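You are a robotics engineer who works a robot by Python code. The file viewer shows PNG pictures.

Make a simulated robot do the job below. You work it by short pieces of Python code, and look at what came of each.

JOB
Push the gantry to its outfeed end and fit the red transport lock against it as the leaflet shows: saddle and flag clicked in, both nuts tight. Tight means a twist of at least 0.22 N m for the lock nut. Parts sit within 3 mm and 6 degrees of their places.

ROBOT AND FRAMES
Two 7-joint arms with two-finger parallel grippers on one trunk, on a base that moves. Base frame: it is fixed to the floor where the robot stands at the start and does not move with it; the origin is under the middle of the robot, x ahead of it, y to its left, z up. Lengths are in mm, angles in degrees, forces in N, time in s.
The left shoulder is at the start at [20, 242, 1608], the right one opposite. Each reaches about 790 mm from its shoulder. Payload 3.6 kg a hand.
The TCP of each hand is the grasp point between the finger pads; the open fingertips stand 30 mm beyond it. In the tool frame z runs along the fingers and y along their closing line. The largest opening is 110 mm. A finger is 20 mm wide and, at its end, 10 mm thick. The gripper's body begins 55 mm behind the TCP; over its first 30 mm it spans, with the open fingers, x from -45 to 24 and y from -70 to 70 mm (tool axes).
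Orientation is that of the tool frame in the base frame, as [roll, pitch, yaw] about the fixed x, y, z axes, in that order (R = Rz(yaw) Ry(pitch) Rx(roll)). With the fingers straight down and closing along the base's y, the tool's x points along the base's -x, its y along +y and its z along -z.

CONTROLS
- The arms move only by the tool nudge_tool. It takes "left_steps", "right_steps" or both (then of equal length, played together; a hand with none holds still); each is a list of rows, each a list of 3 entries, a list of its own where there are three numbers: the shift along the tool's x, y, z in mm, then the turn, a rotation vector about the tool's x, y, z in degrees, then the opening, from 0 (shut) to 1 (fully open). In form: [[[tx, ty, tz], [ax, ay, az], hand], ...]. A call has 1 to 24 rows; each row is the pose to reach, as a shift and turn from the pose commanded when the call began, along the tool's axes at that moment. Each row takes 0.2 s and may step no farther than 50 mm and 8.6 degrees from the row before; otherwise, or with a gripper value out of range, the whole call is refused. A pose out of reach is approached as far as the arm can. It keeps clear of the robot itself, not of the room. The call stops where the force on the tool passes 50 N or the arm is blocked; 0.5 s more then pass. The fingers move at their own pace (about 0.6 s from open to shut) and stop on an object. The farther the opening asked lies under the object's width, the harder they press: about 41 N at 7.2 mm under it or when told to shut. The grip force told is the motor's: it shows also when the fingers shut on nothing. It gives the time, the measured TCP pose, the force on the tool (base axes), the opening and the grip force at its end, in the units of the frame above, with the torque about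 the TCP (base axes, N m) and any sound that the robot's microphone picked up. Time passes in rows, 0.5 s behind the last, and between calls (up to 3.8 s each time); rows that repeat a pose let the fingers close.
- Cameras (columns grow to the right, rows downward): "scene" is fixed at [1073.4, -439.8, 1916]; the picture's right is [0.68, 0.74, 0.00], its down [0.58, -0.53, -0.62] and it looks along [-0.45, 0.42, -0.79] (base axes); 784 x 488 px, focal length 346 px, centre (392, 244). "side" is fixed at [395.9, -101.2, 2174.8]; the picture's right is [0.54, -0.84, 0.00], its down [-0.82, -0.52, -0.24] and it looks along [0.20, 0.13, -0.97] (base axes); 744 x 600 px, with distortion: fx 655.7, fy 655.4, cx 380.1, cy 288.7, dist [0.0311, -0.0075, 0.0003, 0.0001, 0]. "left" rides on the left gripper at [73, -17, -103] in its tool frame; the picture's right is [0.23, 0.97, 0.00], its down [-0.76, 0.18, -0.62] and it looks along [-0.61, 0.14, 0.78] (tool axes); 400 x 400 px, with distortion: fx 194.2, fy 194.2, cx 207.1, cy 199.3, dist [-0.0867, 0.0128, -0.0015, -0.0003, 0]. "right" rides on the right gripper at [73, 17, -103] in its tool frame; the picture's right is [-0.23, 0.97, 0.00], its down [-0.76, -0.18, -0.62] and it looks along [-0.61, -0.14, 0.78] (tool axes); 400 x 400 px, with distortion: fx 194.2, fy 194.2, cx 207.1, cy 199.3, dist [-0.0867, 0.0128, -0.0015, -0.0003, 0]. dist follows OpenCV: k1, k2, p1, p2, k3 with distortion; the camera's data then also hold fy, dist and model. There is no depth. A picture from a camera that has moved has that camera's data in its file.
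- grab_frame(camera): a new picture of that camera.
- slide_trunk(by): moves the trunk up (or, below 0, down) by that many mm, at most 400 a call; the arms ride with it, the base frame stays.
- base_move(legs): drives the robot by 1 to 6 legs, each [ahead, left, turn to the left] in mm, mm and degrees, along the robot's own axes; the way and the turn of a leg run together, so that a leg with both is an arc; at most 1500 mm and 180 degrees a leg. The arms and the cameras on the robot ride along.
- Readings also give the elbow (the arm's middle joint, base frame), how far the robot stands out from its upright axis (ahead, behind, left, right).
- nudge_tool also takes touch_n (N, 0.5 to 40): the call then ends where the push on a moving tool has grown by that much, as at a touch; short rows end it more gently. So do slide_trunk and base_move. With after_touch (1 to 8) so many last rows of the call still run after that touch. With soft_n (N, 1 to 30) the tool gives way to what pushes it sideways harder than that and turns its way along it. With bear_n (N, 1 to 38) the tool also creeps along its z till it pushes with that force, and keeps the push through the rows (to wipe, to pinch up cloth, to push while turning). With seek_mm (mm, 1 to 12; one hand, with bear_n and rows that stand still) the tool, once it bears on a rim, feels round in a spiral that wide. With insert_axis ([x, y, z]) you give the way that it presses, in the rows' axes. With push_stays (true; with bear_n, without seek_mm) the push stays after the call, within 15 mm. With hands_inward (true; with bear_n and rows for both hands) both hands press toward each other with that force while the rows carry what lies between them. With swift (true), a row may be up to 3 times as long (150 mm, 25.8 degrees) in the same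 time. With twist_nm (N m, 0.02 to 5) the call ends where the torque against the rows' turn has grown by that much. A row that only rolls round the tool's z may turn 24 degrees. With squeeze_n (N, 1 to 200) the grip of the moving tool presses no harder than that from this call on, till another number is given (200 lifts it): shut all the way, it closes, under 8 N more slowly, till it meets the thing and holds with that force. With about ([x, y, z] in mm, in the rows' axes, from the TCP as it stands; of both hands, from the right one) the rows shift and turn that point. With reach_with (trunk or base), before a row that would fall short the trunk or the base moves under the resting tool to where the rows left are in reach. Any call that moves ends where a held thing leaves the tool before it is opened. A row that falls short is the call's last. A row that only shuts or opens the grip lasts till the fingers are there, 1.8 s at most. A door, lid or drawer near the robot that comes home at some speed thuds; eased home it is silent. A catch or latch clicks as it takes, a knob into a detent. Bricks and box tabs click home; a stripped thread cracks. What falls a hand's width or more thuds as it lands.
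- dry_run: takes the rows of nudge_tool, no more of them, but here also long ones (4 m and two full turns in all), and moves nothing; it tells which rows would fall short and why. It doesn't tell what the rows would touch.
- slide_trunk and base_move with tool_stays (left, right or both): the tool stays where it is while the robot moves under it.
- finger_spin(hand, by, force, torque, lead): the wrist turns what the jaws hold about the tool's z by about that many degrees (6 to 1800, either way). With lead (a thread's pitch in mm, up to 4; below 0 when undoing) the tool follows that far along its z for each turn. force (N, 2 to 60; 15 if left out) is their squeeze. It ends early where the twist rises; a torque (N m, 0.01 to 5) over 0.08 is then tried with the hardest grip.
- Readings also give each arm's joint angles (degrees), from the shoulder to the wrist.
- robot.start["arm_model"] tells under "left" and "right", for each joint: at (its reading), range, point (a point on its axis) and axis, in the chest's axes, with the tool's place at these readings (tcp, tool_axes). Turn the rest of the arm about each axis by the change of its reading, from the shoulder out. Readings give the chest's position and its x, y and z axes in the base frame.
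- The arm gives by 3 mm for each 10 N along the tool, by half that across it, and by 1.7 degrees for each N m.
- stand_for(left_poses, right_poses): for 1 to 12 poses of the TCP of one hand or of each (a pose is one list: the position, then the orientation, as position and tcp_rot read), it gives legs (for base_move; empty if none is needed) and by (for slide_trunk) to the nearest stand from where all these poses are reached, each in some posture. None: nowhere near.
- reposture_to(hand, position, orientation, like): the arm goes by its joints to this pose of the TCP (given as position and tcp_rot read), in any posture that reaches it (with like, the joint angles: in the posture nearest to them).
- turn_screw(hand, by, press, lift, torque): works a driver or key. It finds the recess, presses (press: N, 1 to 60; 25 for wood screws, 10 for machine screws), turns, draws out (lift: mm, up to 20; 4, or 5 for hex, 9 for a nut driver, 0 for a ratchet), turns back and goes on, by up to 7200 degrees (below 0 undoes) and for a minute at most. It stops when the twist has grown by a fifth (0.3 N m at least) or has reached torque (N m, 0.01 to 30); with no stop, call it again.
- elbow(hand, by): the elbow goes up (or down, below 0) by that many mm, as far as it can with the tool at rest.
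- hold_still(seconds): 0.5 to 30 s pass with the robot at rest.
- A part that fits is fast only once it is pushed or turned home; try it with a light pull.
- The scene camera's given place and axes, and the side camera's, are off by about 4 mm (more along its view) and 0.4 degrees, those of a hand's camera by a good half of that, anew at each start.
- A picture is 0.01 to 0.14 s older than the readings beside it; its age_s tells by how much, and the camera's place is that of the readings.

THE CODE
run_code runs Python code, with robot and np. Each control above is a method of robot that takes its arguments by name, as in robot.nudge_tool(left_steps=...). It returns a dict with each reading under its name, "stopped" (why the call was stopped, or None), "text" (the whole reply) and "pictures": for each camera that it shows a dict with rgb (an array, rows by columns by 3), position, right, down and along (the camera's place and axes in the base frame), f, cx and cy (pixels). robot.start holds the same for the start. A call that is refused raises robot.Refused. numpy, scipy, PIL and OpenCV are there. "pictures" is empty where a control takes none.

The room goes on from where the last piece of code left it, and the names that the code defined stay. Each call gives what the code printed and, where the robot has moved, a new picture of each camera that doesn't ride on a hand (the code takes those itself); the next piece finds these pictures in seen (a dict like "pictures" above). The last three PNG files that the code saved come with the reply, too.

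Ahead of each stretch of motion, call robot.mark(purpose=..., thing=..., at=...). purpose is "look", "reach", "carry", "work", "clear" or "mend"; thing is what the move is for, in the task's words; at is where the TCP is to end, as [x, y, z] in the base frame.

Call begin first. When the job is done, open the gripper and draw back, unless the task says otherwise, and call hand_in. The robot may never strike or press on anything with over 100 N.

Request:
begin()

```text
The code runs in /workdir/runs/start0.
clock: 0.0
left_position: [395.4, 119.3, 1125.5]
left_tcp_rot: [179.9, 0.0, 179.9]
left_contact_force: [0.4, -0.3, -0.5]
left_moment: [-0.01, 0.01, -0.01]
left_gripper_width: 110.2
left_gripper_force: 0.0
left_joint angles: [12.9, -5.6, -16.1, 82.5, 38.6, -118.9, 57.0]
left_elbow: [115.6, 202.4, 1312.2]
right_position: [419.5, -223.7, 1154.2]
right_tcp_rot: [179.9, 0.1, -179.9]
right_contact_force: [0.1, 1.2, -0.8]
right_moment: [-0.02, -0.01, 0.02]
right_gripper_width: 109.9
right_gripper_force: 0.1
right_joint angles: [42.1, 36.7, -67.5, 86.5, 81.8, -94.6, 74.1]
right_elbow: [207.2, -406.4, 1418.0]
trunk travel left (down, up): [-721.0, 42.0]
robot x, y, heading: [-2.6, -1.8, 0.0]
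stands out: [473.0, 302.0, 300.0, 483.0]
chest position: [0.3, 0.6, 1607.0]
chest axes: [[1.0, 0.0, -0.0009], [0.0, 1.0, 0.0001], [0.0009, -0.0001, 1.0]]
at 0 s; pictures: scene, side
```

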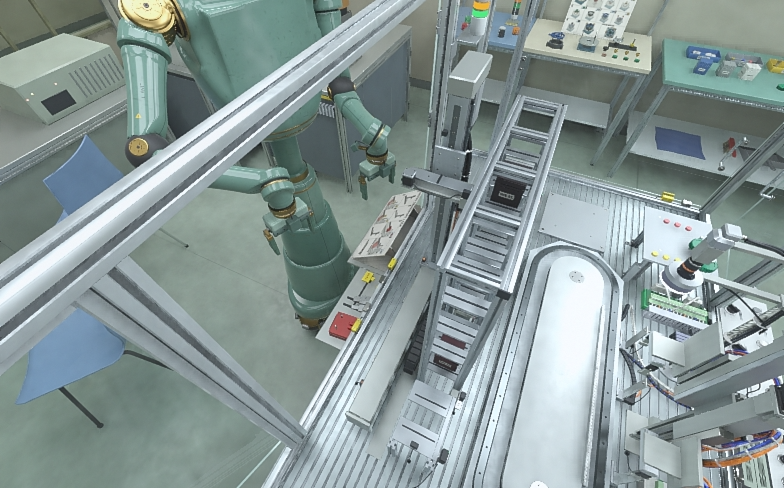

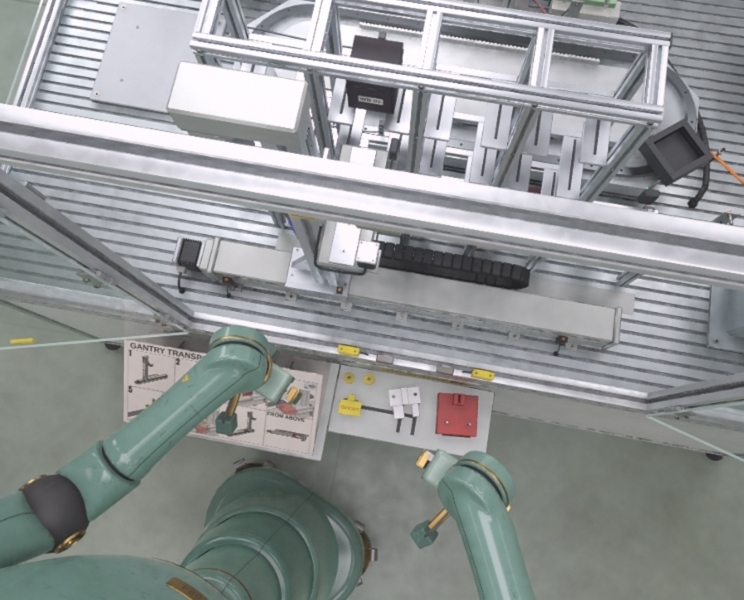

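```python
from PIL import Image
import cv2, json
print(robot.start.keys())
for k,v in robot.start.items():
    if k not in('pictures','text'): print(k,v)
P={}
for c in ['scene','side','left','right']:
    r=robot.grab_frame(camera=c)
    P[c]=r['pictures'][c]
    print(c,{k:v for k,v in P[c].items() if k!='rgb'})
def sv(name,rgb,box=None,s=1):
    im=Image.fromarray(np.asarray(rgb).astype(np.uint8))
    if box: im=im.crop(box)
    if s!=1: im=im.resize((int(im.width*s),int(im.height*s)),Image.LANCZOS)
    im.save(name)
sv('l.png',P['left']['rgb'],s=2.5)
sv('r.png',P['right']['rgb'],s=2.5)
sv('s.png',P['side']['rgb'],(100,200,660,480),s=3)
```

```text
dict_keys(['stopped', 'text', 'clock', 'left_position', 'left_tcp_rot', 'left_contact_force', 'left_moment', 'left_gripper_width', 'left_gripper_force', 'left_joint angles', 'left_elbow', 'right_position', 'right_tcp_rot', 'right_contact_force', 'right_moment', 'right_gripper_width', 'right_gripper_force', 'right_joint angles', 'right_elbow', 'trunk travel left (down, up)', 'robot x, y, heading', 'stands out', 'chest position', 'chest axes', 'pictures', 'arm_model'])
stopped None
clock 0.0
left_position [395.4, 119.3, 1125.5]
left_tcp_rot [179.9, 0.0, 179.9]
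left_contact_force [0.4, -0.3, -0.5]
left_moment [-0.01, 0.01, -0.01]
left_gripper_width 110.2
left_gripper_force 0.0
left_joint angles [12.9, -5.6, -16.1, 82.5, 38.6, -118.9, 57.0]
left_elbow [115.6, 202.4, 1312.2]
right_position [419.5, -223.7, 1154.2]
right_tcp_rot [179.9, 0.1, -179.9]
right_contact_force [0.1, 1.2, -0.8]
right_moment [-0.02, -0.01, 0.02]
right_gripper_width 109.9
right_gripper_force 0.1
right_joint angles [42.1, 36.7, -67.5, 86.5, 81.8, -94.6, 74.1]
right_elbow [207.2, -406.4, 1418.0]
trunk travel left (down, up) [-721.0, 42.0]
robot x, y, heading [-2.6, -1.8, 0.0]
stands out [473.0, 302.0, 300.0, 483.0]
chest position [0.3, 0.6, 1607.0]
chest axes [[1.0, 0.0, -0.0009], [0.0, 1.0, 0.0001], [0.0009, -0.0001, 1.0]]
arm_model {'left': {'at': [12.93, -5.56, -16.08, 82.48, 38.59, -118.86, 56.98], 'range': [[-66.0, 170.0], [-23.0, 147.0], [-147.0, 147.0], [2.0, 144.0], [-164.0, 164.0], [-164.0, 164.0], [-172.0, 172.0]], 'point': [[19.4, 173.8, 0.2], [19.4, 241.9, 0.2], [40.3, 232.8, -90.6], [116.2, 203.6, -295.4], [206.8, 175.5, -313.9], [393.1, 119.5, -291.9], [393.2, 119.5, -346.9]], 'axis': [[0.0, -1.0, 0.0001], [0.9746, 0.0, 0.2241], [-0.2231, 0.0969, 0.97], [-0.2908, -0.9564, 0.0287], [-0.9516, 0.286, -0.1126], [-0.7265, -0.4718, 0.4996], [-0.0009, 0.0, 1.0]], 'slides': [False, False, False, False, False, False, False], 'tcp': [393.3, 119.5, -481.9], 'tool_axes': [[-1.0, 0.0001, -0.0009], [0.0001, 1.0, 0.0], [0.0009, 0.0, -1.0]]}, 'right': {'at': [42.07, 36.73, -67.53, 86.53, 81.83, -94.58, 74.15], 'range': [[-66.0, 170.0], [-23.0, 147.0], [-147.0, 147.0], [2.0, 144.0], [-164.0, 164.0], [-164.0, 164.0], [-172.0, 172.0]], 'point': [[19.4, -173.5, 0.3], [19.4, -241.6, 0.3], [69.7, -297.5, -55.4], [206.1, -406.6, -189.8], [283.8, -360.5, -224.3], [418.0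, -222.8, -261.4], [418.1, -222.9, -316.4]], 'axis': [[0.0, -1.0, 0.0001], [-0.7421, -0.0001, -0.6703], [0.5372, -0.5981, -0.5947], [0.5326, -0.3062, 0.7891], [0.6853, 0.7031, -0.1897], [0.834, -0.2361, -0.4986], [0.0016, -0.0008, -1.0]], 'slides': [False, False, False, False, False, False, False], 'tcp': [418.3, -223.0, -451.4], 'tool_axes': [[-1.0, -0.001, -0.0016], [-0.001, 1.0, -0.0008], [0.0016, -0.0008, -1.0]]}}
scene {'position': array([1073.4, -439.8, 1916. ]), 'right': array([0.6766, 0.7364, 0.    ]), 'down': array([ 0.5797, -0.5326, -0.6167]), 'along': array([-0.4541,  0.4172, -0.7872]), 'f': 346.0, 'cx': 392.0, 'cy': 244.0, 'age_s': 0.107}
side {'position': array([ 395.9, -101.2, 2174.8]), 'right': array([ 0.5373, -0.8434,  0.    ]), 'down': array([-0.8184, -0.5214, -0.2415]), 'along': array([ 0.2036,  0.1297, -0.9704]), 'f': 655.7, 'cx': 380.1, 'cy': 288.7, 'fy': 655.4, 'dist': array([ 0.0311, -0.0075,  0.0003,  0.0001,  0.    ]), 'model': 'radial', 'age_s': 0.098}
left {'position': array([ 320.5,  102. , 1227. ]), 'right': array([-0.2267,  0.974 ,  0.0014]), 'down': array([0.7624, 0.1766, 0.6226]), 'along': array([ 0.6062,  0.1422, -0.7825]), 'f': 194.2, 'cx': 207.1, 'cy': 199.3, 'fy': 194.2, 'dist': array([-0.0867,  0.0128, -0.0015, -0.0003,  0.    ]), 'model': 'radial', 'age_s': 0.09}
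right {'position': array([ 347.5, -205.9, 1257.2]), 'right': array([ 0.2254,  0.9743, -0.0018]), 'down': array([ 0.7614, -0.1749,  0.6242]), 'along': array([ 0.6079, -0.1421, -0.7812]), 'f': 194.2, 'cx': 207.1, 'cy': 199.3, 'fy': 194.2, 'dist': array([-0.0867,  0.0128, -0.0015, -0.0003,  0.    ]), 'model': 'radial', 'age_s': 0.116}
at 0 s; pictures: l.png, r.png, s.png
```

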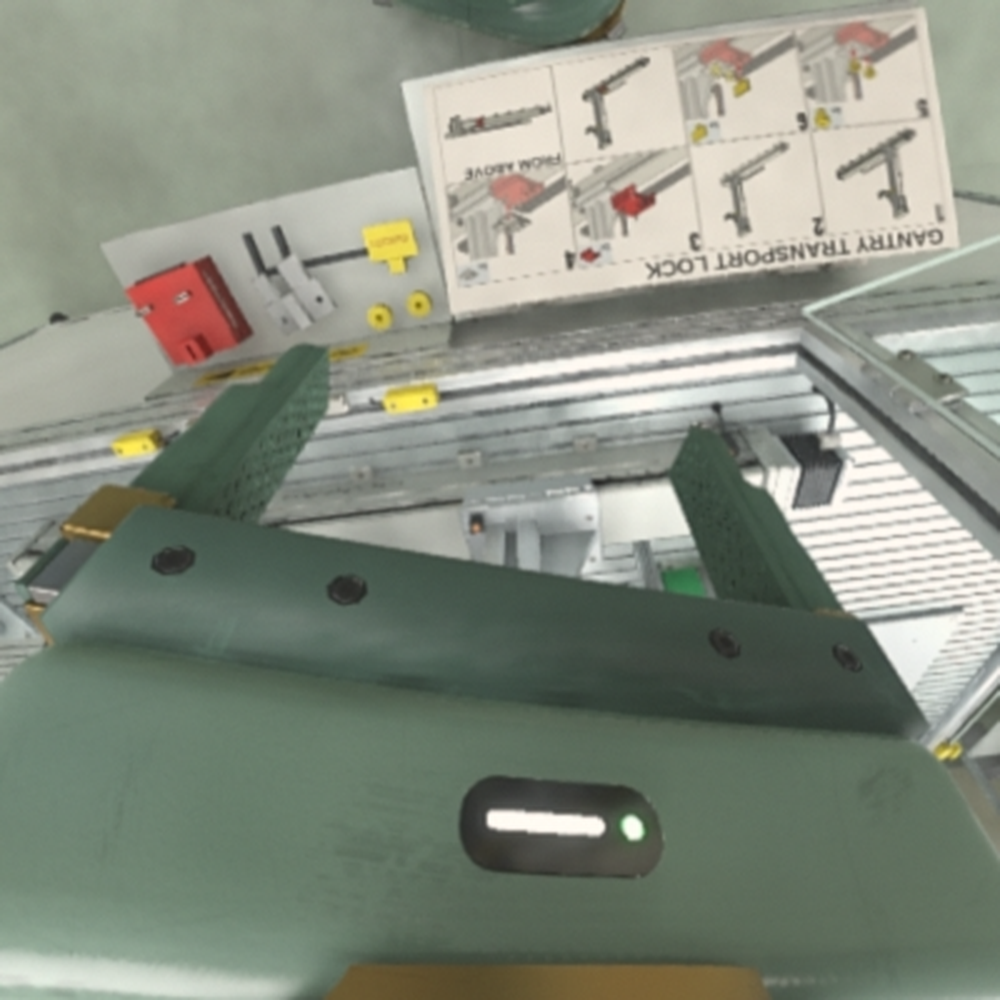

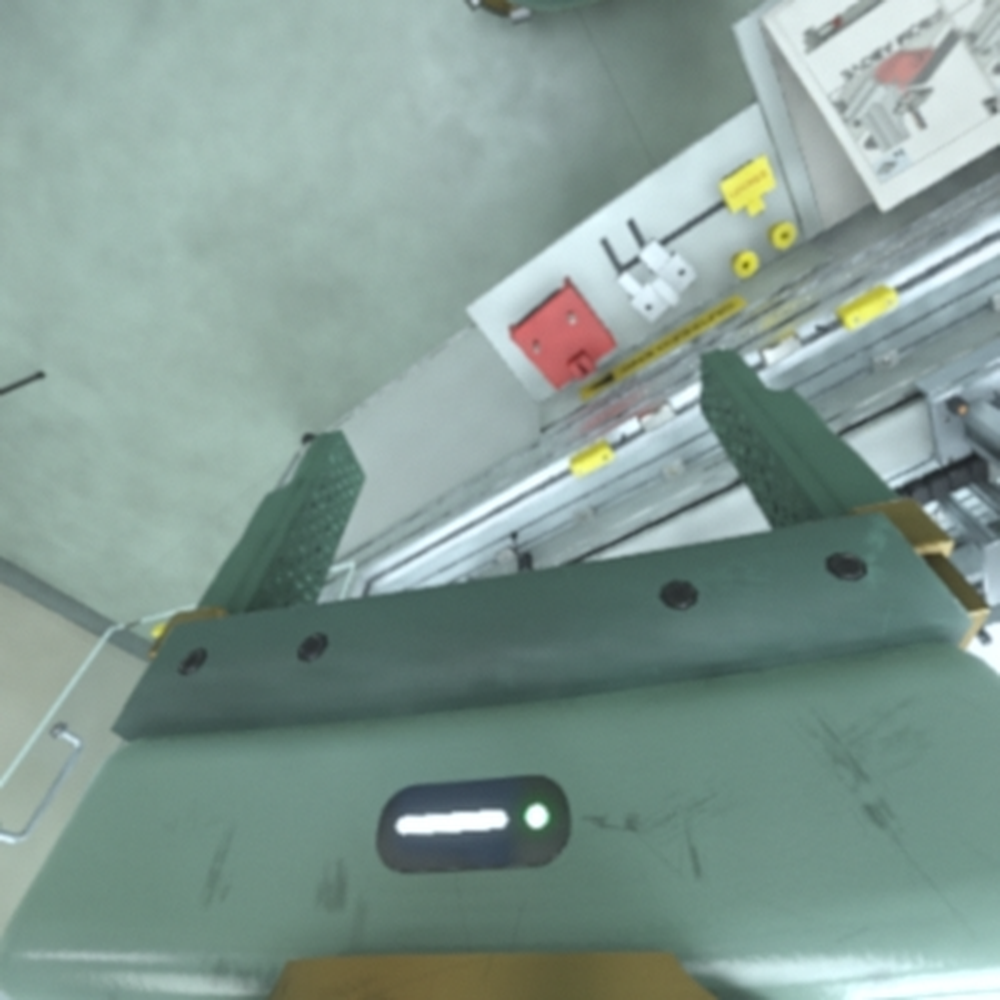

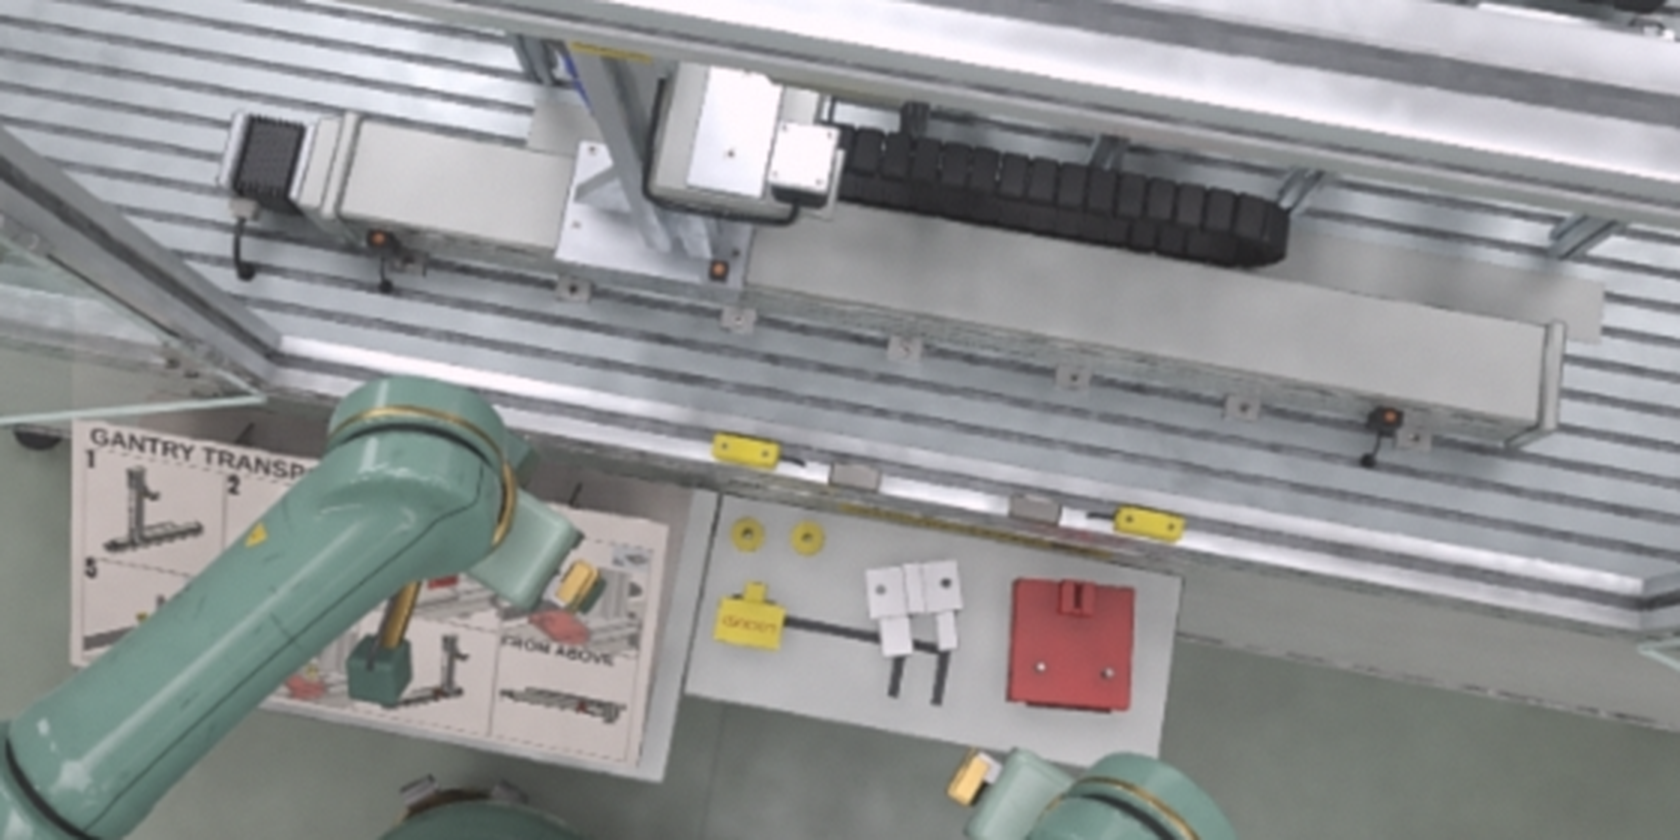

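```python
im=Image.fromarray(P['left']['rgb']).crop((150,0,400,140)).rotate(180).resize((1750,980),Image.BICUBIC); im.save('l.png')
sv('s.png',P['scene']['rgb'],(300,150,520,450),s=4)
sv('r.png',P['side']['rgb'],(320,340,510,460),s=8)
```

```text
at 0 s; pictures: l.png, s.png, r.png
```

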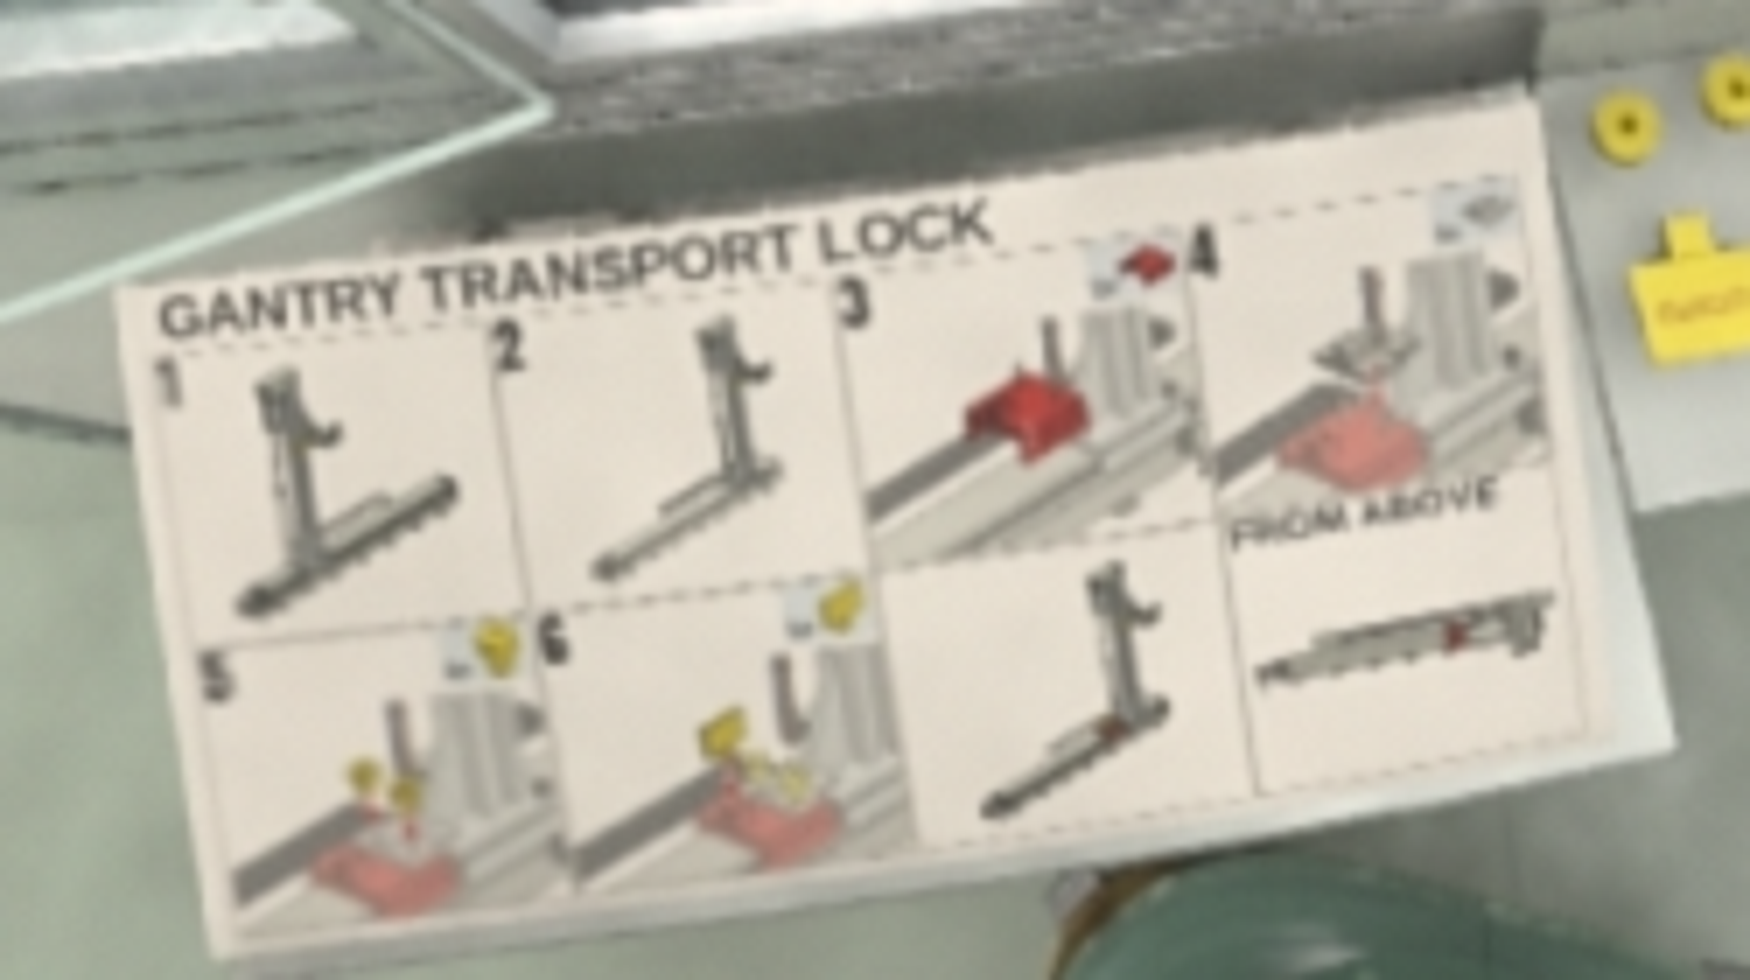

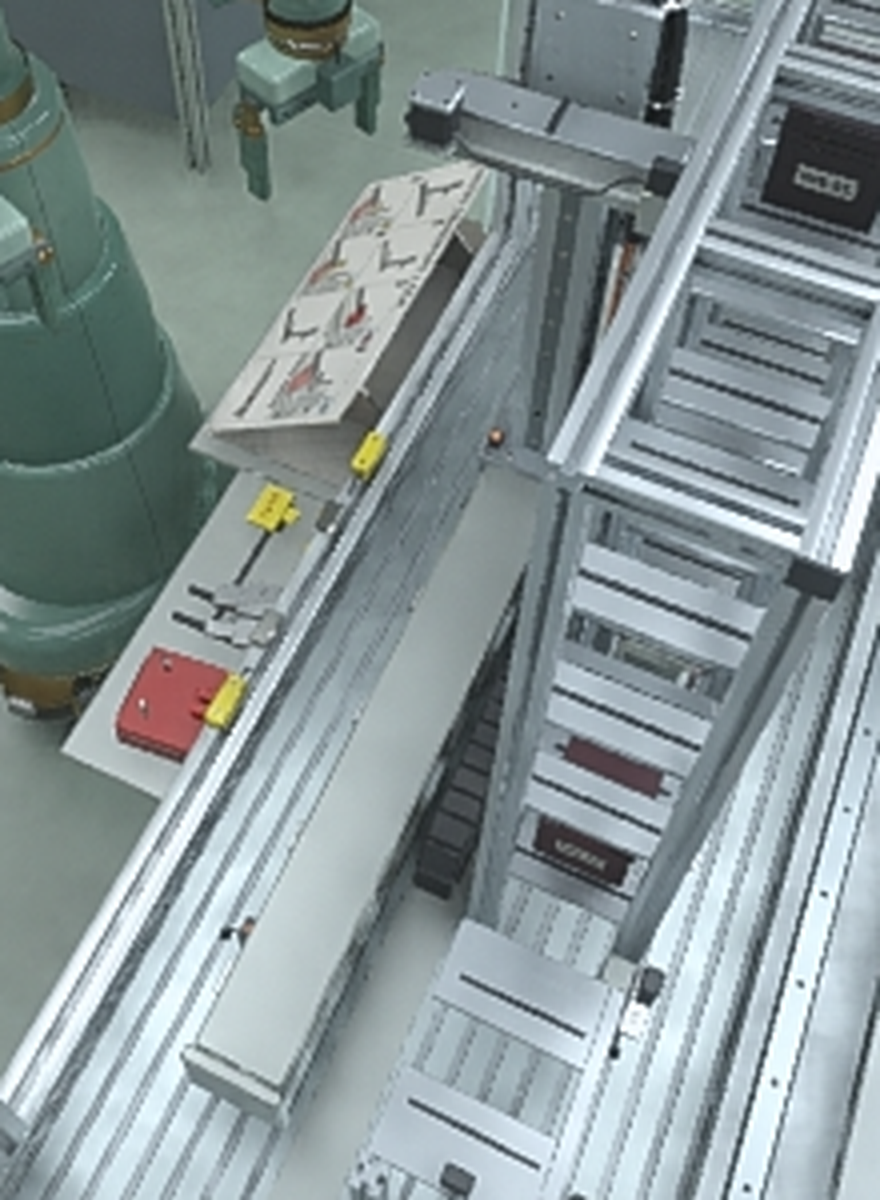

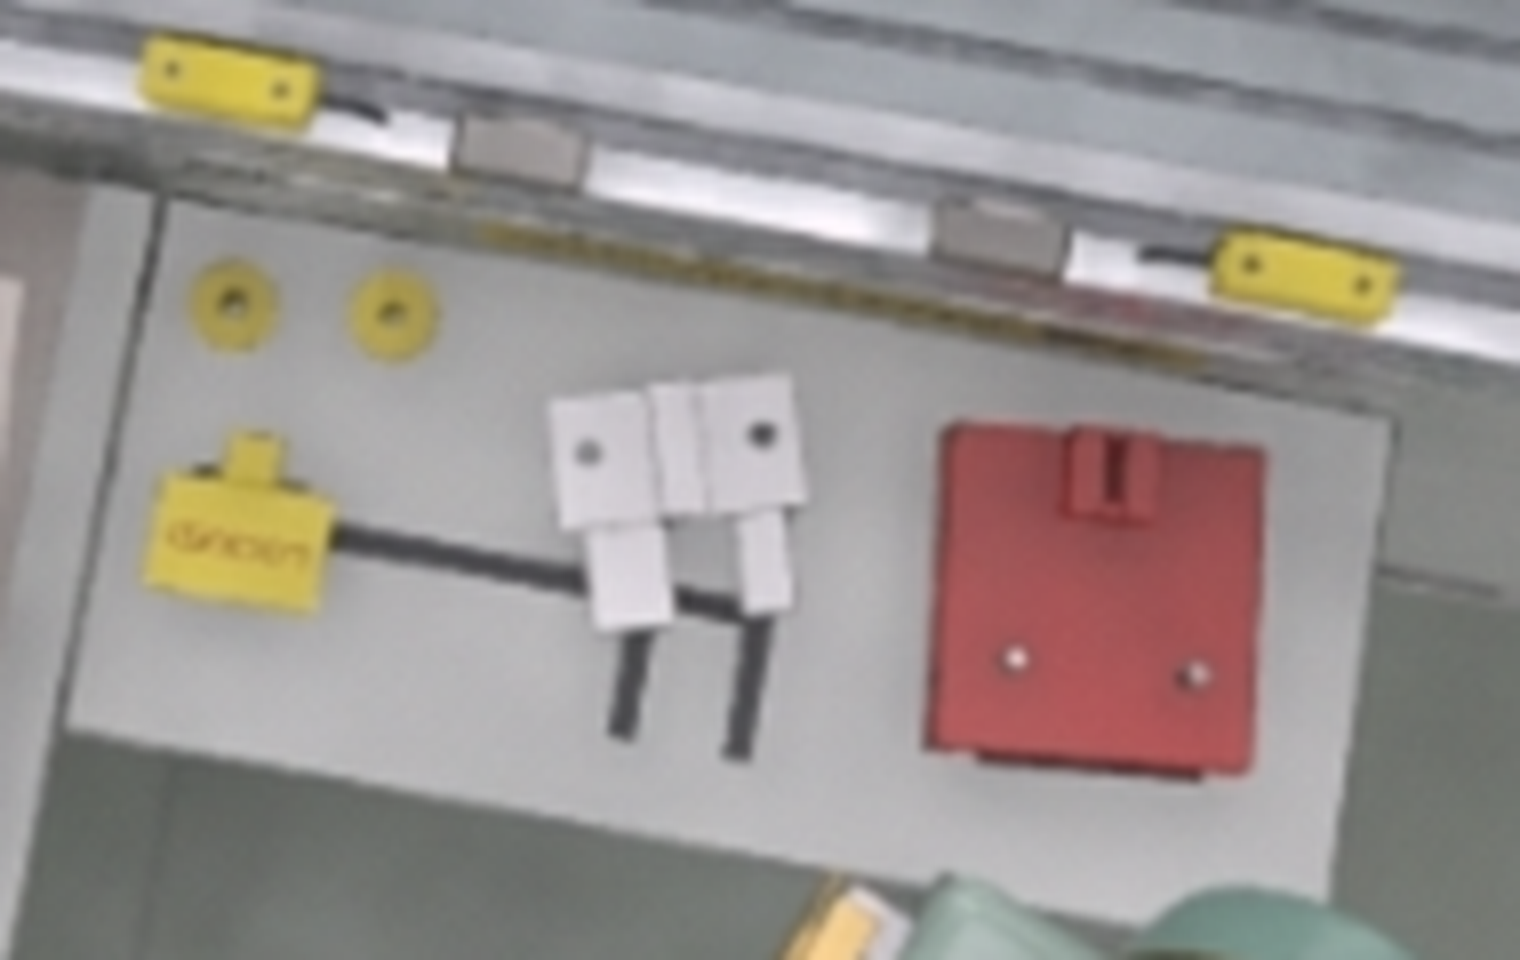

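```python
from scipy.spatial.transform import Rotation as Rot
from scipy.optimize import least_squares
np.set_printoptions(precision=2,suppress=True,linewidth=160)
def KD(p):
    K=np.array([[p['f'],0,p['cx']],[0,p.get('fy',p['f']),p['cy']],[0,0,1.]])
    return K,np.array(p.get('dist',np.zeros(5)),float)
def RC(p):
    M=np.array([p['right'],p['down'],p['along']],float).T
    U,_,Vt=np.linalg.svd(M); return U@Vt
def ray(p,uv):
    K,D=KD(p)
    x=cv2.undistortPointsIter(np.array([[uv]],float),K,D,None,None,(3,100,1e-9))[0,0]
    d=RC(p)@np.array([x[0],x[1],1]); return np.array(p['position'],float),d/np.linalg.norm(d)
def proj(p,X):
    X=np.asarray(X,float); sh=X.shape[:-1]
    K,D=KD(p); c=(X.reshape(-1,3)-p['position'])@RC(p)
    x=c[:,0]/c[:,2]; y=c[:,1]/c[:,2]; r2=x*x+y*y
    k=1+D[0]*r2+D[1]*r2**2+D[4]*r2**3
    xd=x*k+2*D[2]*x*y+D[3]*(r2+2*x*x); yd=y*k+D[2]*(r2+2*y*y)+2*D[3]*x*y
    o=np.stack([K[0,0]*xd+K[0,2],K[1,1]*yd+K[1,2]],-1); o[c[:,2]<=0]=-1e4
    return o.reshape(sh+(2,))
def onz(p,uv,z):
    o,d=ray(p,uv); return o+d*(z-o[2])/d[2]
def tri(*obs):
    A=np.zeros((3,3));b=np.zeros(3)
    for p,uv in obs:
        o,d=ray(p,uv); M=np.eye(3)-np.outer(d,d); A+=M;b+=M@o
    X=np.linalg.solve(A,b)
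    return X,[np.round(proj(p,X)-uv,1).tolist() for p,uv in obs]
def cr(x,y,x0,y0,s): return np.array([(x+.5)/s-.5+x0,(y+.5)/s-.5+y0])
P0=dict(P)
S,C,L,R=P['side'],P['scene'],P['left'],P['right']
s8=lambda x,y:(S,cr(x,y,320,340,8)); s3=lambda x,y:(S,cr(x,y,100,200,3)); c4=lambda x,y:(C,cr(x,y,300,150,4))
l_=lambda x,y:(L,cr(x,y,0,0,2.5)); r_=lambda x,y:(R,cr(x,y,0,0,2.5))
for n,o in dict(nut1=[s8(233,302),l_(419,304),r_(784,236)],nut2=[s8(394,313),l_(379,317),r_(746,265)],
  stud1=[s8(1016,658),c4(167,662),r_(572,319)],stud2=[s8(1197,673),c4(143,703),r_(536,347)],
  hole1=[s8(588,452),l_(319,298),r_(681,272)],hole2=[s8(762,433),r_(648,307)],
  flag=[s8(238,546),c4(271,507),l_(390,241),r_(748,184)],
  sw1=[s8(228,80),c4(370,450),l_(411,401),r_(869,308)],sw2=[s8(1306,274),c4(225,697),l_(135,445),r_(592,460)],
  led=[s3(718,269),c4(496,436),l_(477,524),r_(960,407)],
  led2=[s3(1390,416),c4(247,928)],
  endf=[s3(1556,428),c4(183,1053)],endb=[s3(1563,324),c4(274,1102)],
  ).items(): print(n,*tri(*o))
```

```text
nut1 [491.33  40.03 718.22] [[0.7, 1.8], [1.1, 1.3], [0.1, -0.2]]
nut2 [512.54   0.66 720.53] [[0.8, 1.8], [1.1, 1.2], [0.2, -0.1]]
stud1 [ 522.04 -187.37  753.41] [[-0.3, 1.1], [-0.3, 0.4], [1.1, 0.6]]
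stud2 [ 542.49 -229.3   758.86] [[-0.6, 1.7], [-0.4, 0.6], [1.3, 1.0]]
hole1 [509.32 -64.81 710.85] [[0.7, 2.1], [1.1, 1.3], [0.4, 0.0]]
hole2 [544.98 -99.52 692.78] [[0.4, -0.0], [0.3, -0.3]]
flag [436.99   4.44 716.18] [[0.2, 1.2], [-0.6, 0.4], [0.9, 1.2], [1.0, -0.0]]
sw1 [527.5   59.45 855.7 ] [[0.0, 1.9], [-0.6, 1.0], [1.2, 1.1], [1.9, 0.3]]
sw2 [ 629.2  -194.71  857.22] [[-0.7, 2.8], [-0.4, 0.7], [1.2, 1.4], [0.8, 0.7]]
led [615.59 135.24 896.94] [[0.5, 2.1], [-0.2, 1.1], [1.2, 1.1], [1.7, 0.0]]
led2 [ 783.46 -294.75  857.38] [[0.4, 0.6], [0.5, -0.1]]
endf [ 826.03 -384.57  889.02] [[0.2, 0.2], [0.2, -0.1]]
endb [ 891.14 -357.31  887.21] [[0.4, 0.6], [0.5, -0.2]]
at 0 s; pictures: none, as the robot has not moved
```

```python
sv('a.png',C['rgb'],(330,0,620,300),s=5)
sv('b.png',S['rgb'],(150,30,450,330),s=5)
sv('c.png',C['rgb'],(240,230,560,488),s=5)
```

```text
at 0 s; pictures: a.png, b.png, c.png
```

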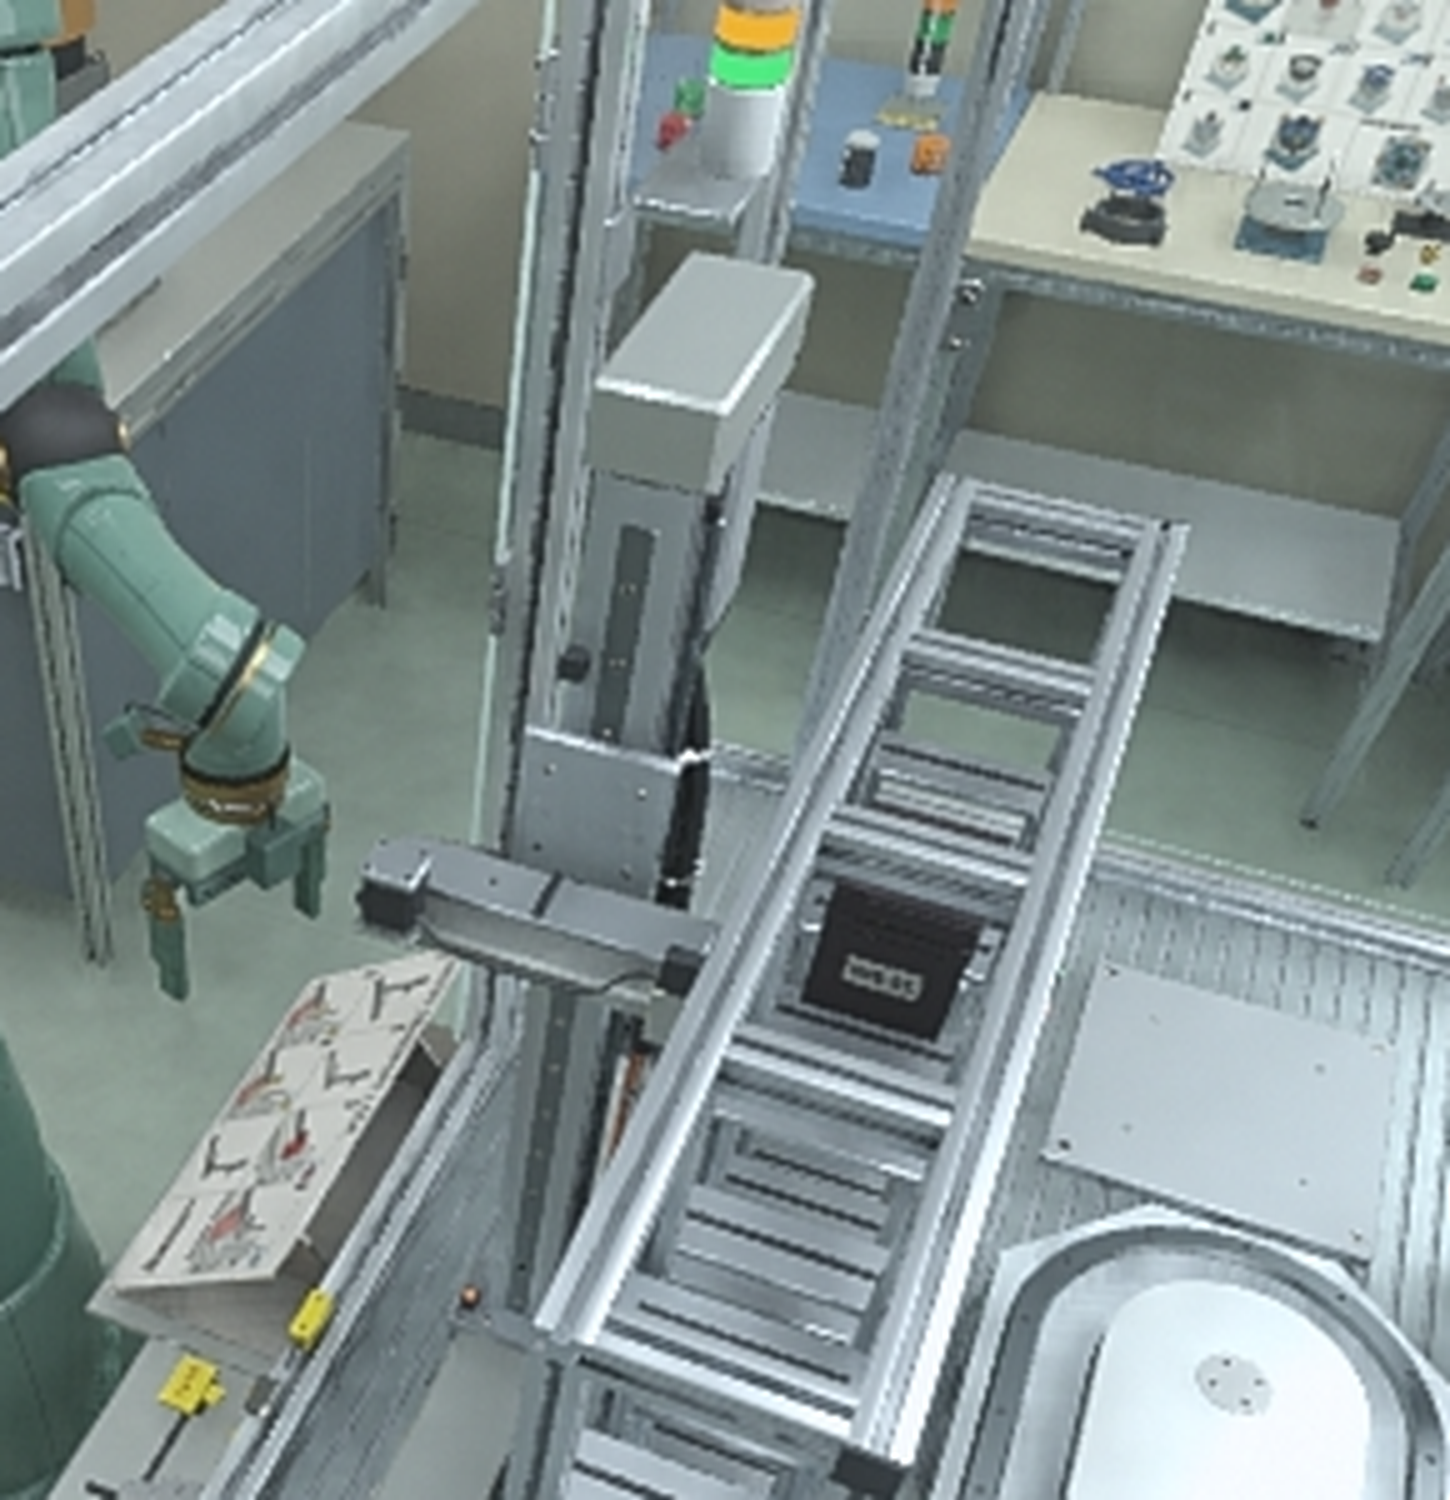

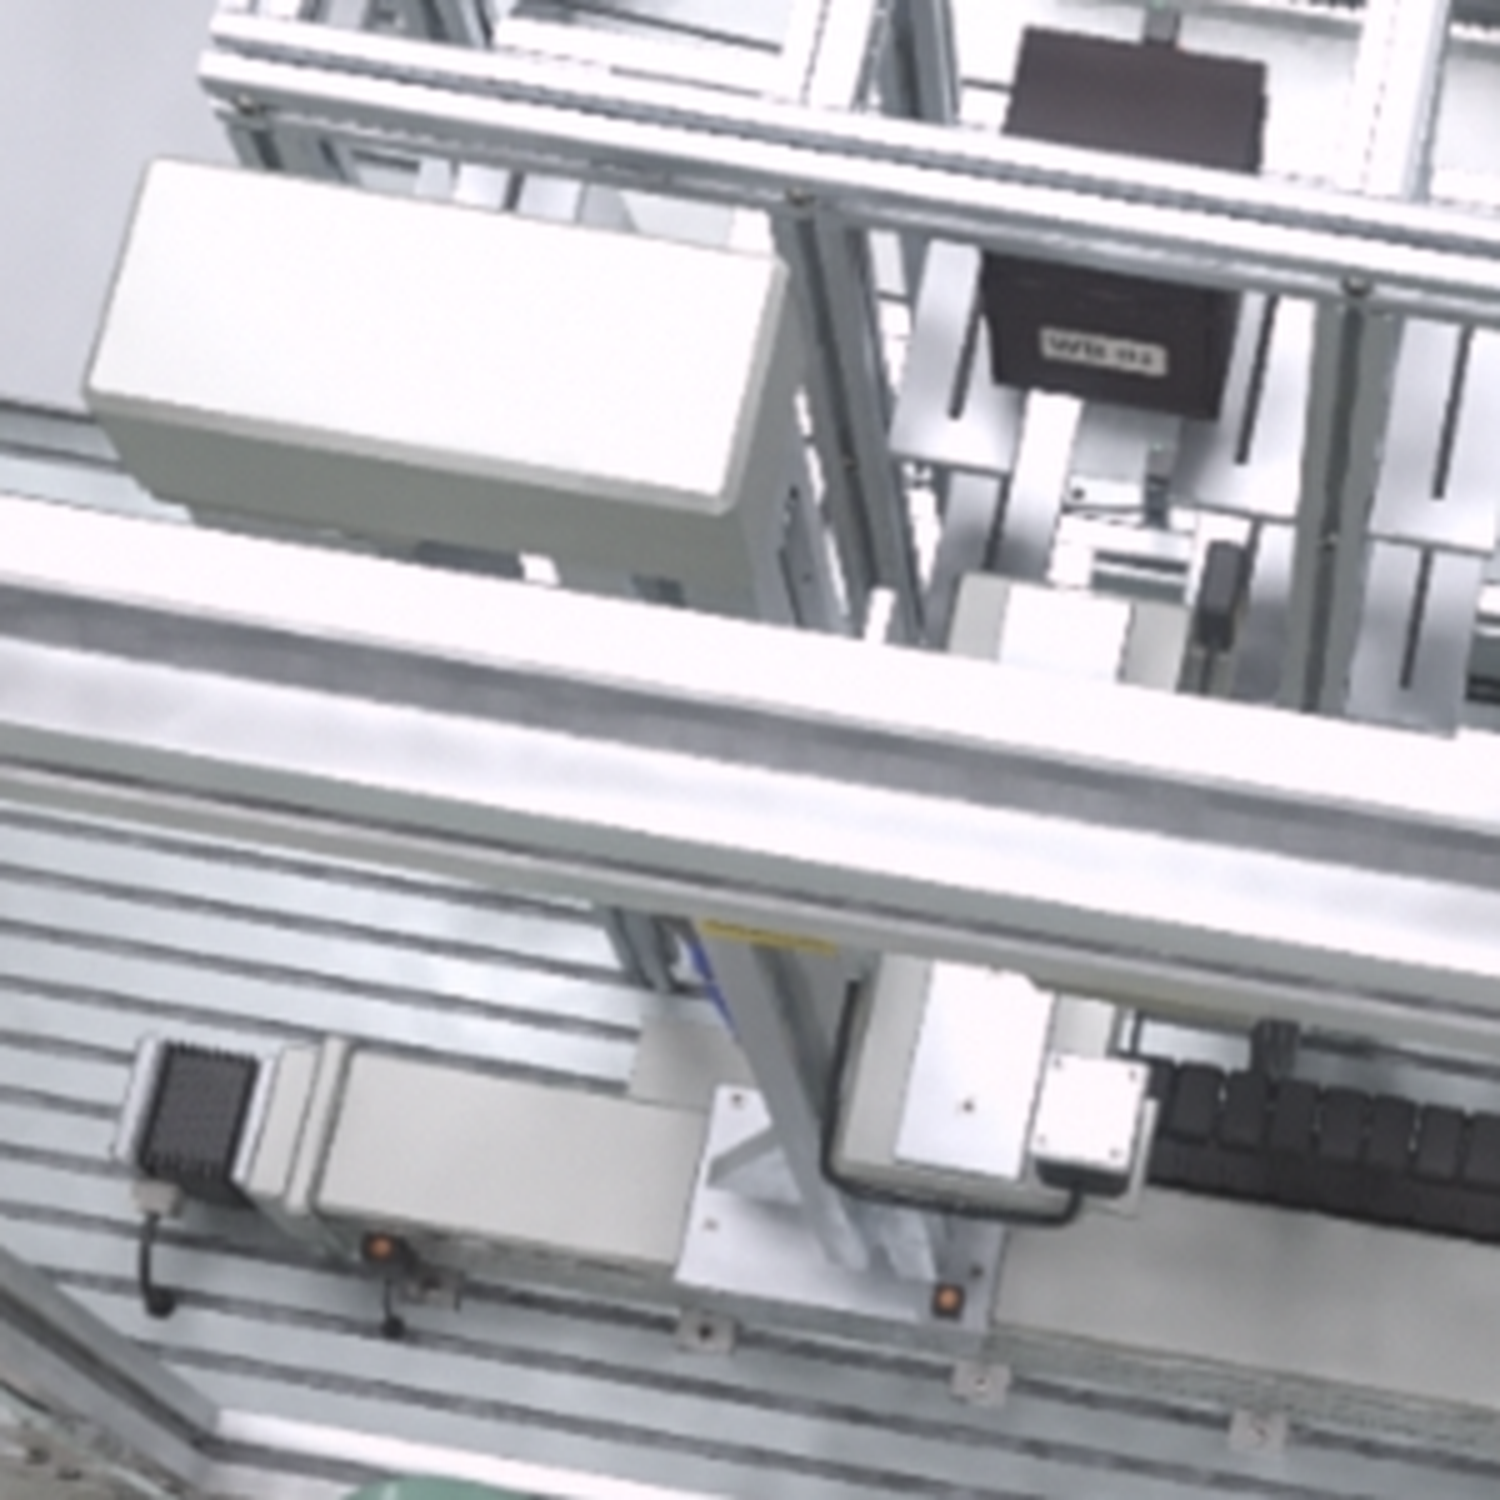

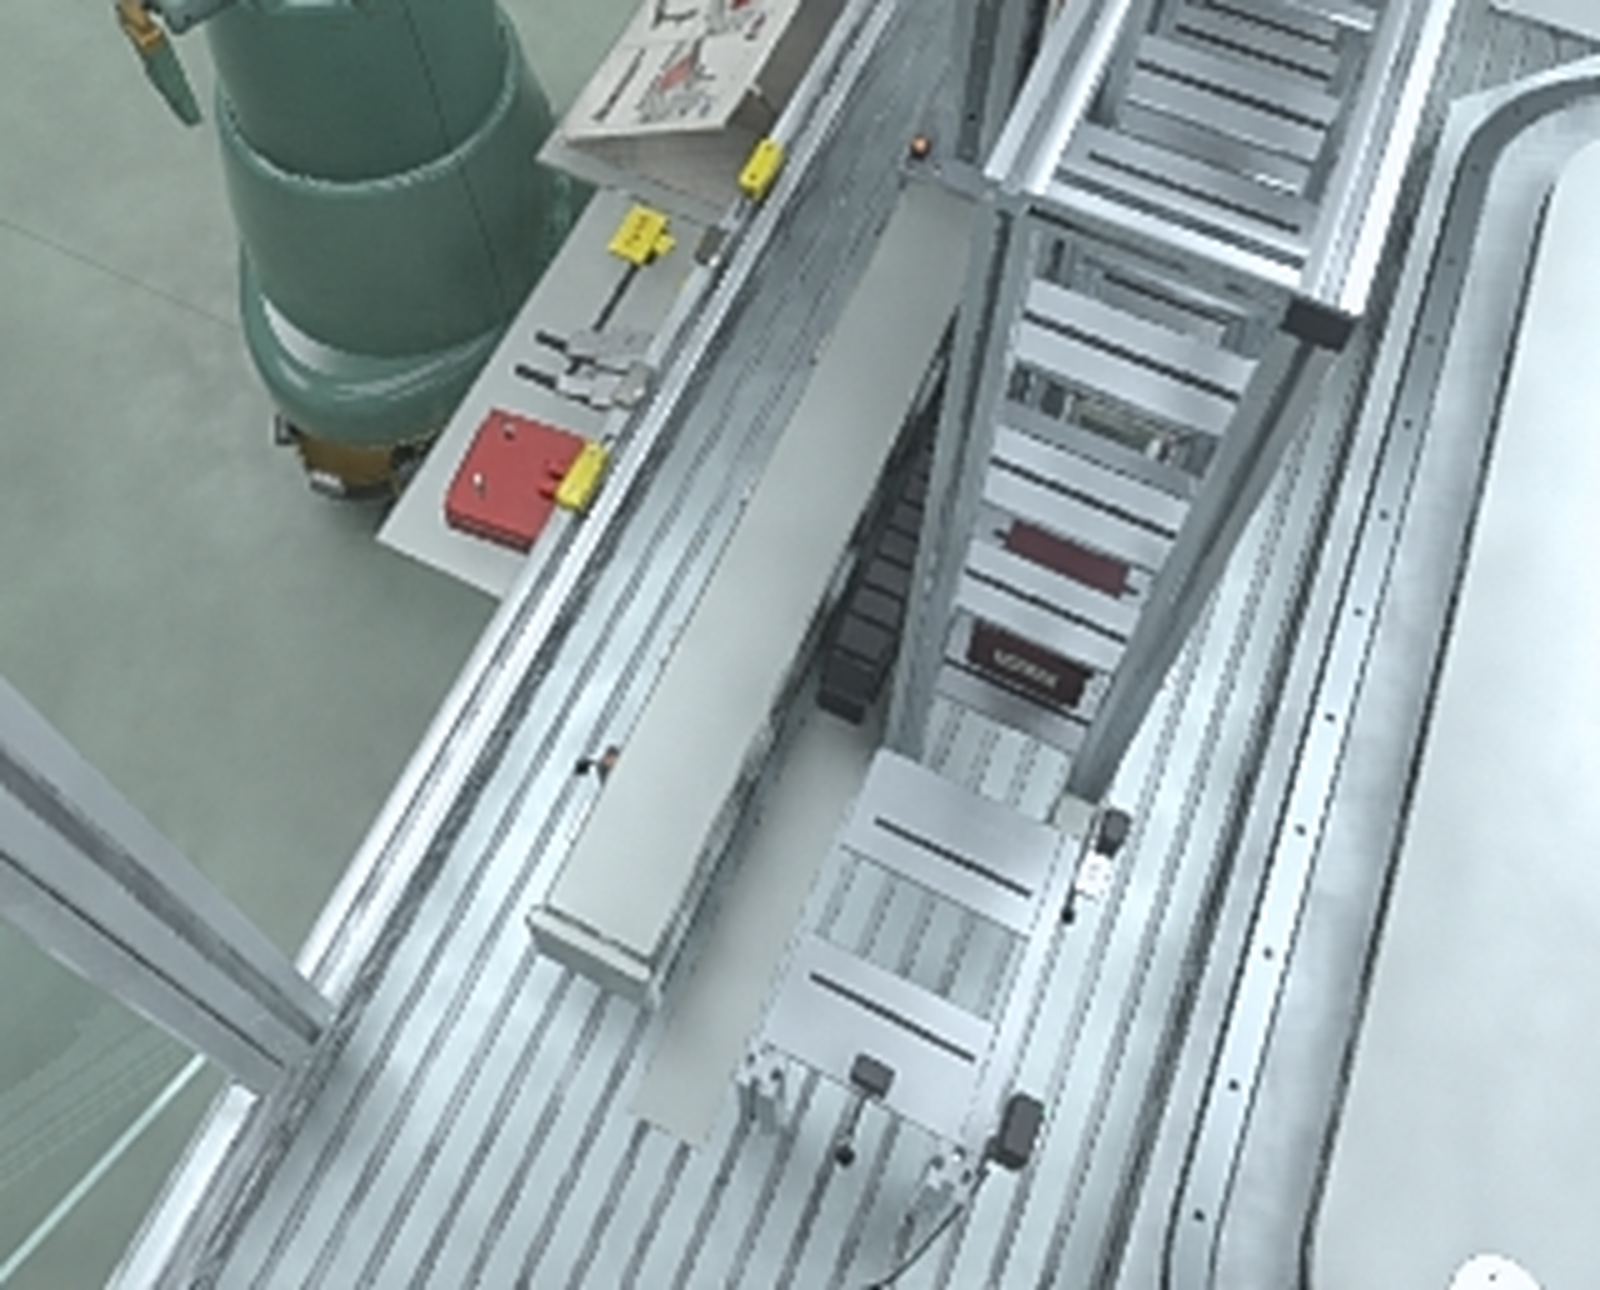

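```python
from PIL import ImageDraw
TH=21.8
def Rz(a): return Rot.from_euler('z',a,degrees=True).as_matrix()
def m2b(X): return np.asarray(X,float)@Rz(TH).T
def b2m(X): return np.asarray(X,float)@Rz(TH)
a5=lambda x,y:(C,cr(x,y,330,0,5)); b5=lambda x,y:(S,cr(x,y,150,30,5)); c5=lambda x,y:(C,cr(x,y,240,230,5))
for n,o in dict(top_fr=[a5(595,380),b5(728,505)],top_br=[a5(725,410),b5(783,262)],top_bl=[a5(812,274),b5(152,157)],top_fl=[a5(695,253),b5(85,392)],
  armhole=[a5(493,882),b5(967,1104)],mot_fr=[a5(362,870),b5(1125,1167)],
  rackL=[a5(945,476),b5(200,75)], rackR=[a5(538,1328),(S,(662,119))],
  plate_fr=[c5(905,168),b5(990,1325),l_(463,503)],
  leaf_tr=[a5(276,1280),s3(668,523),l_(453,317)],leaf_br=[a5(110,1284),s3(641,765)],leaf_tl=[s3(75,420),l_(958,247)],leaf_bl=[s3(72,662),l_(924,10)],
  tray_fr=[c5(377,540),l_(101,243),r_(467,309)],
  ph1=[b5(710,1224),l_(589,518)],ft1=[b5(705,1332),l_(585,443)],ft2=[b5(981,1383),l_(470,459),r_(884,360)]
  ).items():
    X,e=tri(*o); print(n,b2m(X),e)
def ortho(p,z,x0,x1,y0,y1,s=2,grid=50,name=None):
    ys=y1-(np.arange(int((y1-y0)*s))+.5)/s; xs=x1-(np.arange(int((x1-x0)*s))+.5)/s
    Y,X=np.meshgrid(ys,xs); W=m2b(np.stack([X,Y,np.full_like(X,z)],-1))
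    uv=proj(p,W).astype(np.float32)
    im=Image.fromarray(cv2.remap(np.asarray(p['rgb']),uv[...,0],uv[...,1],cv2.INTER_CUBIC))
    d=ImageDraw.Draw(im,'RGBA')
    if grid:
        for x in range(int(np.ceil(x0/grid))*grid,int(x1)+1,grid):
            d.line([(0,(x1-x)*s),(im.width,(x1-x)*s)],fill=(0,160,255,90)); d.text((2,(x1-x)*s+1),str(x),fill=(0,0,255,255))
        for y in range(int(np.ceil(y0/grid))*grid,int(y1)+1,grid):
            d.line([((y1-y)*s,0),((y1-y)*s,im.height)],fill=(0,160,255,90)); d.text(((y1-y)*s+2,2),str(y),fill=(0,0,255,255))
    if name: im.save(name)
    return im
ortho(S,886,300,900,-850,350,1.5,name='a.png');ortho(C,886,300,900,-850,350,1.5,name='b.png');
```

```text
top_fr [ 626.48  -97.05 1561.29] [[0.6, -0.3], [0.5, 1.3]]
top_br [ 683.13  -96.2  1560.48] [[0.6, -0.4], [0.4, 1.3]]
top_bl [ 681.79   38.5  1561.65] [[0.4, -0.2], [0.3, 0.9]]
top_fl [ 626.66   38.34 1560.95] [[0.5, -0.3], [0.4, 1.2]]
armhole [ 601.5  -131.39 1297.8 ] [[-5.1, 1.7], [-3.7, -9.3]]
mot_fr [ 565.64 -189.41 1343.39] [[0.3, -0.1], [0.2, 0.5]]
rackL [ 761.49   76.95 1465.03] [[0.3, -0.2], [0.2, 0.7]]
rackR [ 765.13 -497.03 1468.54] [[1.1, -0.3], [0.6, 1.4]]
plate_fr [ 615.57 -116.19  879.11] [[-0.4, 1.4], [-1.8, 3.0], [1.2, 3.1]]
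leaf_tr [459.61 -96.02 817.01] [[-0.3, 0.1], [0.4, 1.0], [1.2, 1.2]]
leaf_br [300.19 -99.64 720.83] [[-0.6, 0.1], [-0.5, -1.0]]
leaf_tl [455.73 327.49 810.36] [[-0.2, 0.2], [-0.2, 0.3]]
leaf_bl [291.72 324.55 700.33] [[-0.0, 0.8], [-0.0, 1.0]]
tray_fr [ 352.02 -465.9   697.57] [[-0.6, -0.0], [0.7, 1.0], [0.1, -0.4]]
ph1 [641.78  -0.6  880.66] [[1.2, 0.5], [1.1, 0.2]]
ft1 [615.17   7.35 792.02] [[1.3, 0.7], [1.1, 0.2]]
ft2 [ 613.23 -115.31  797.26] [[1.3, 1.1], [1.1, 0.2], [0.3, 0.2]]
at 0 s; pictures: a.png, b.png
```

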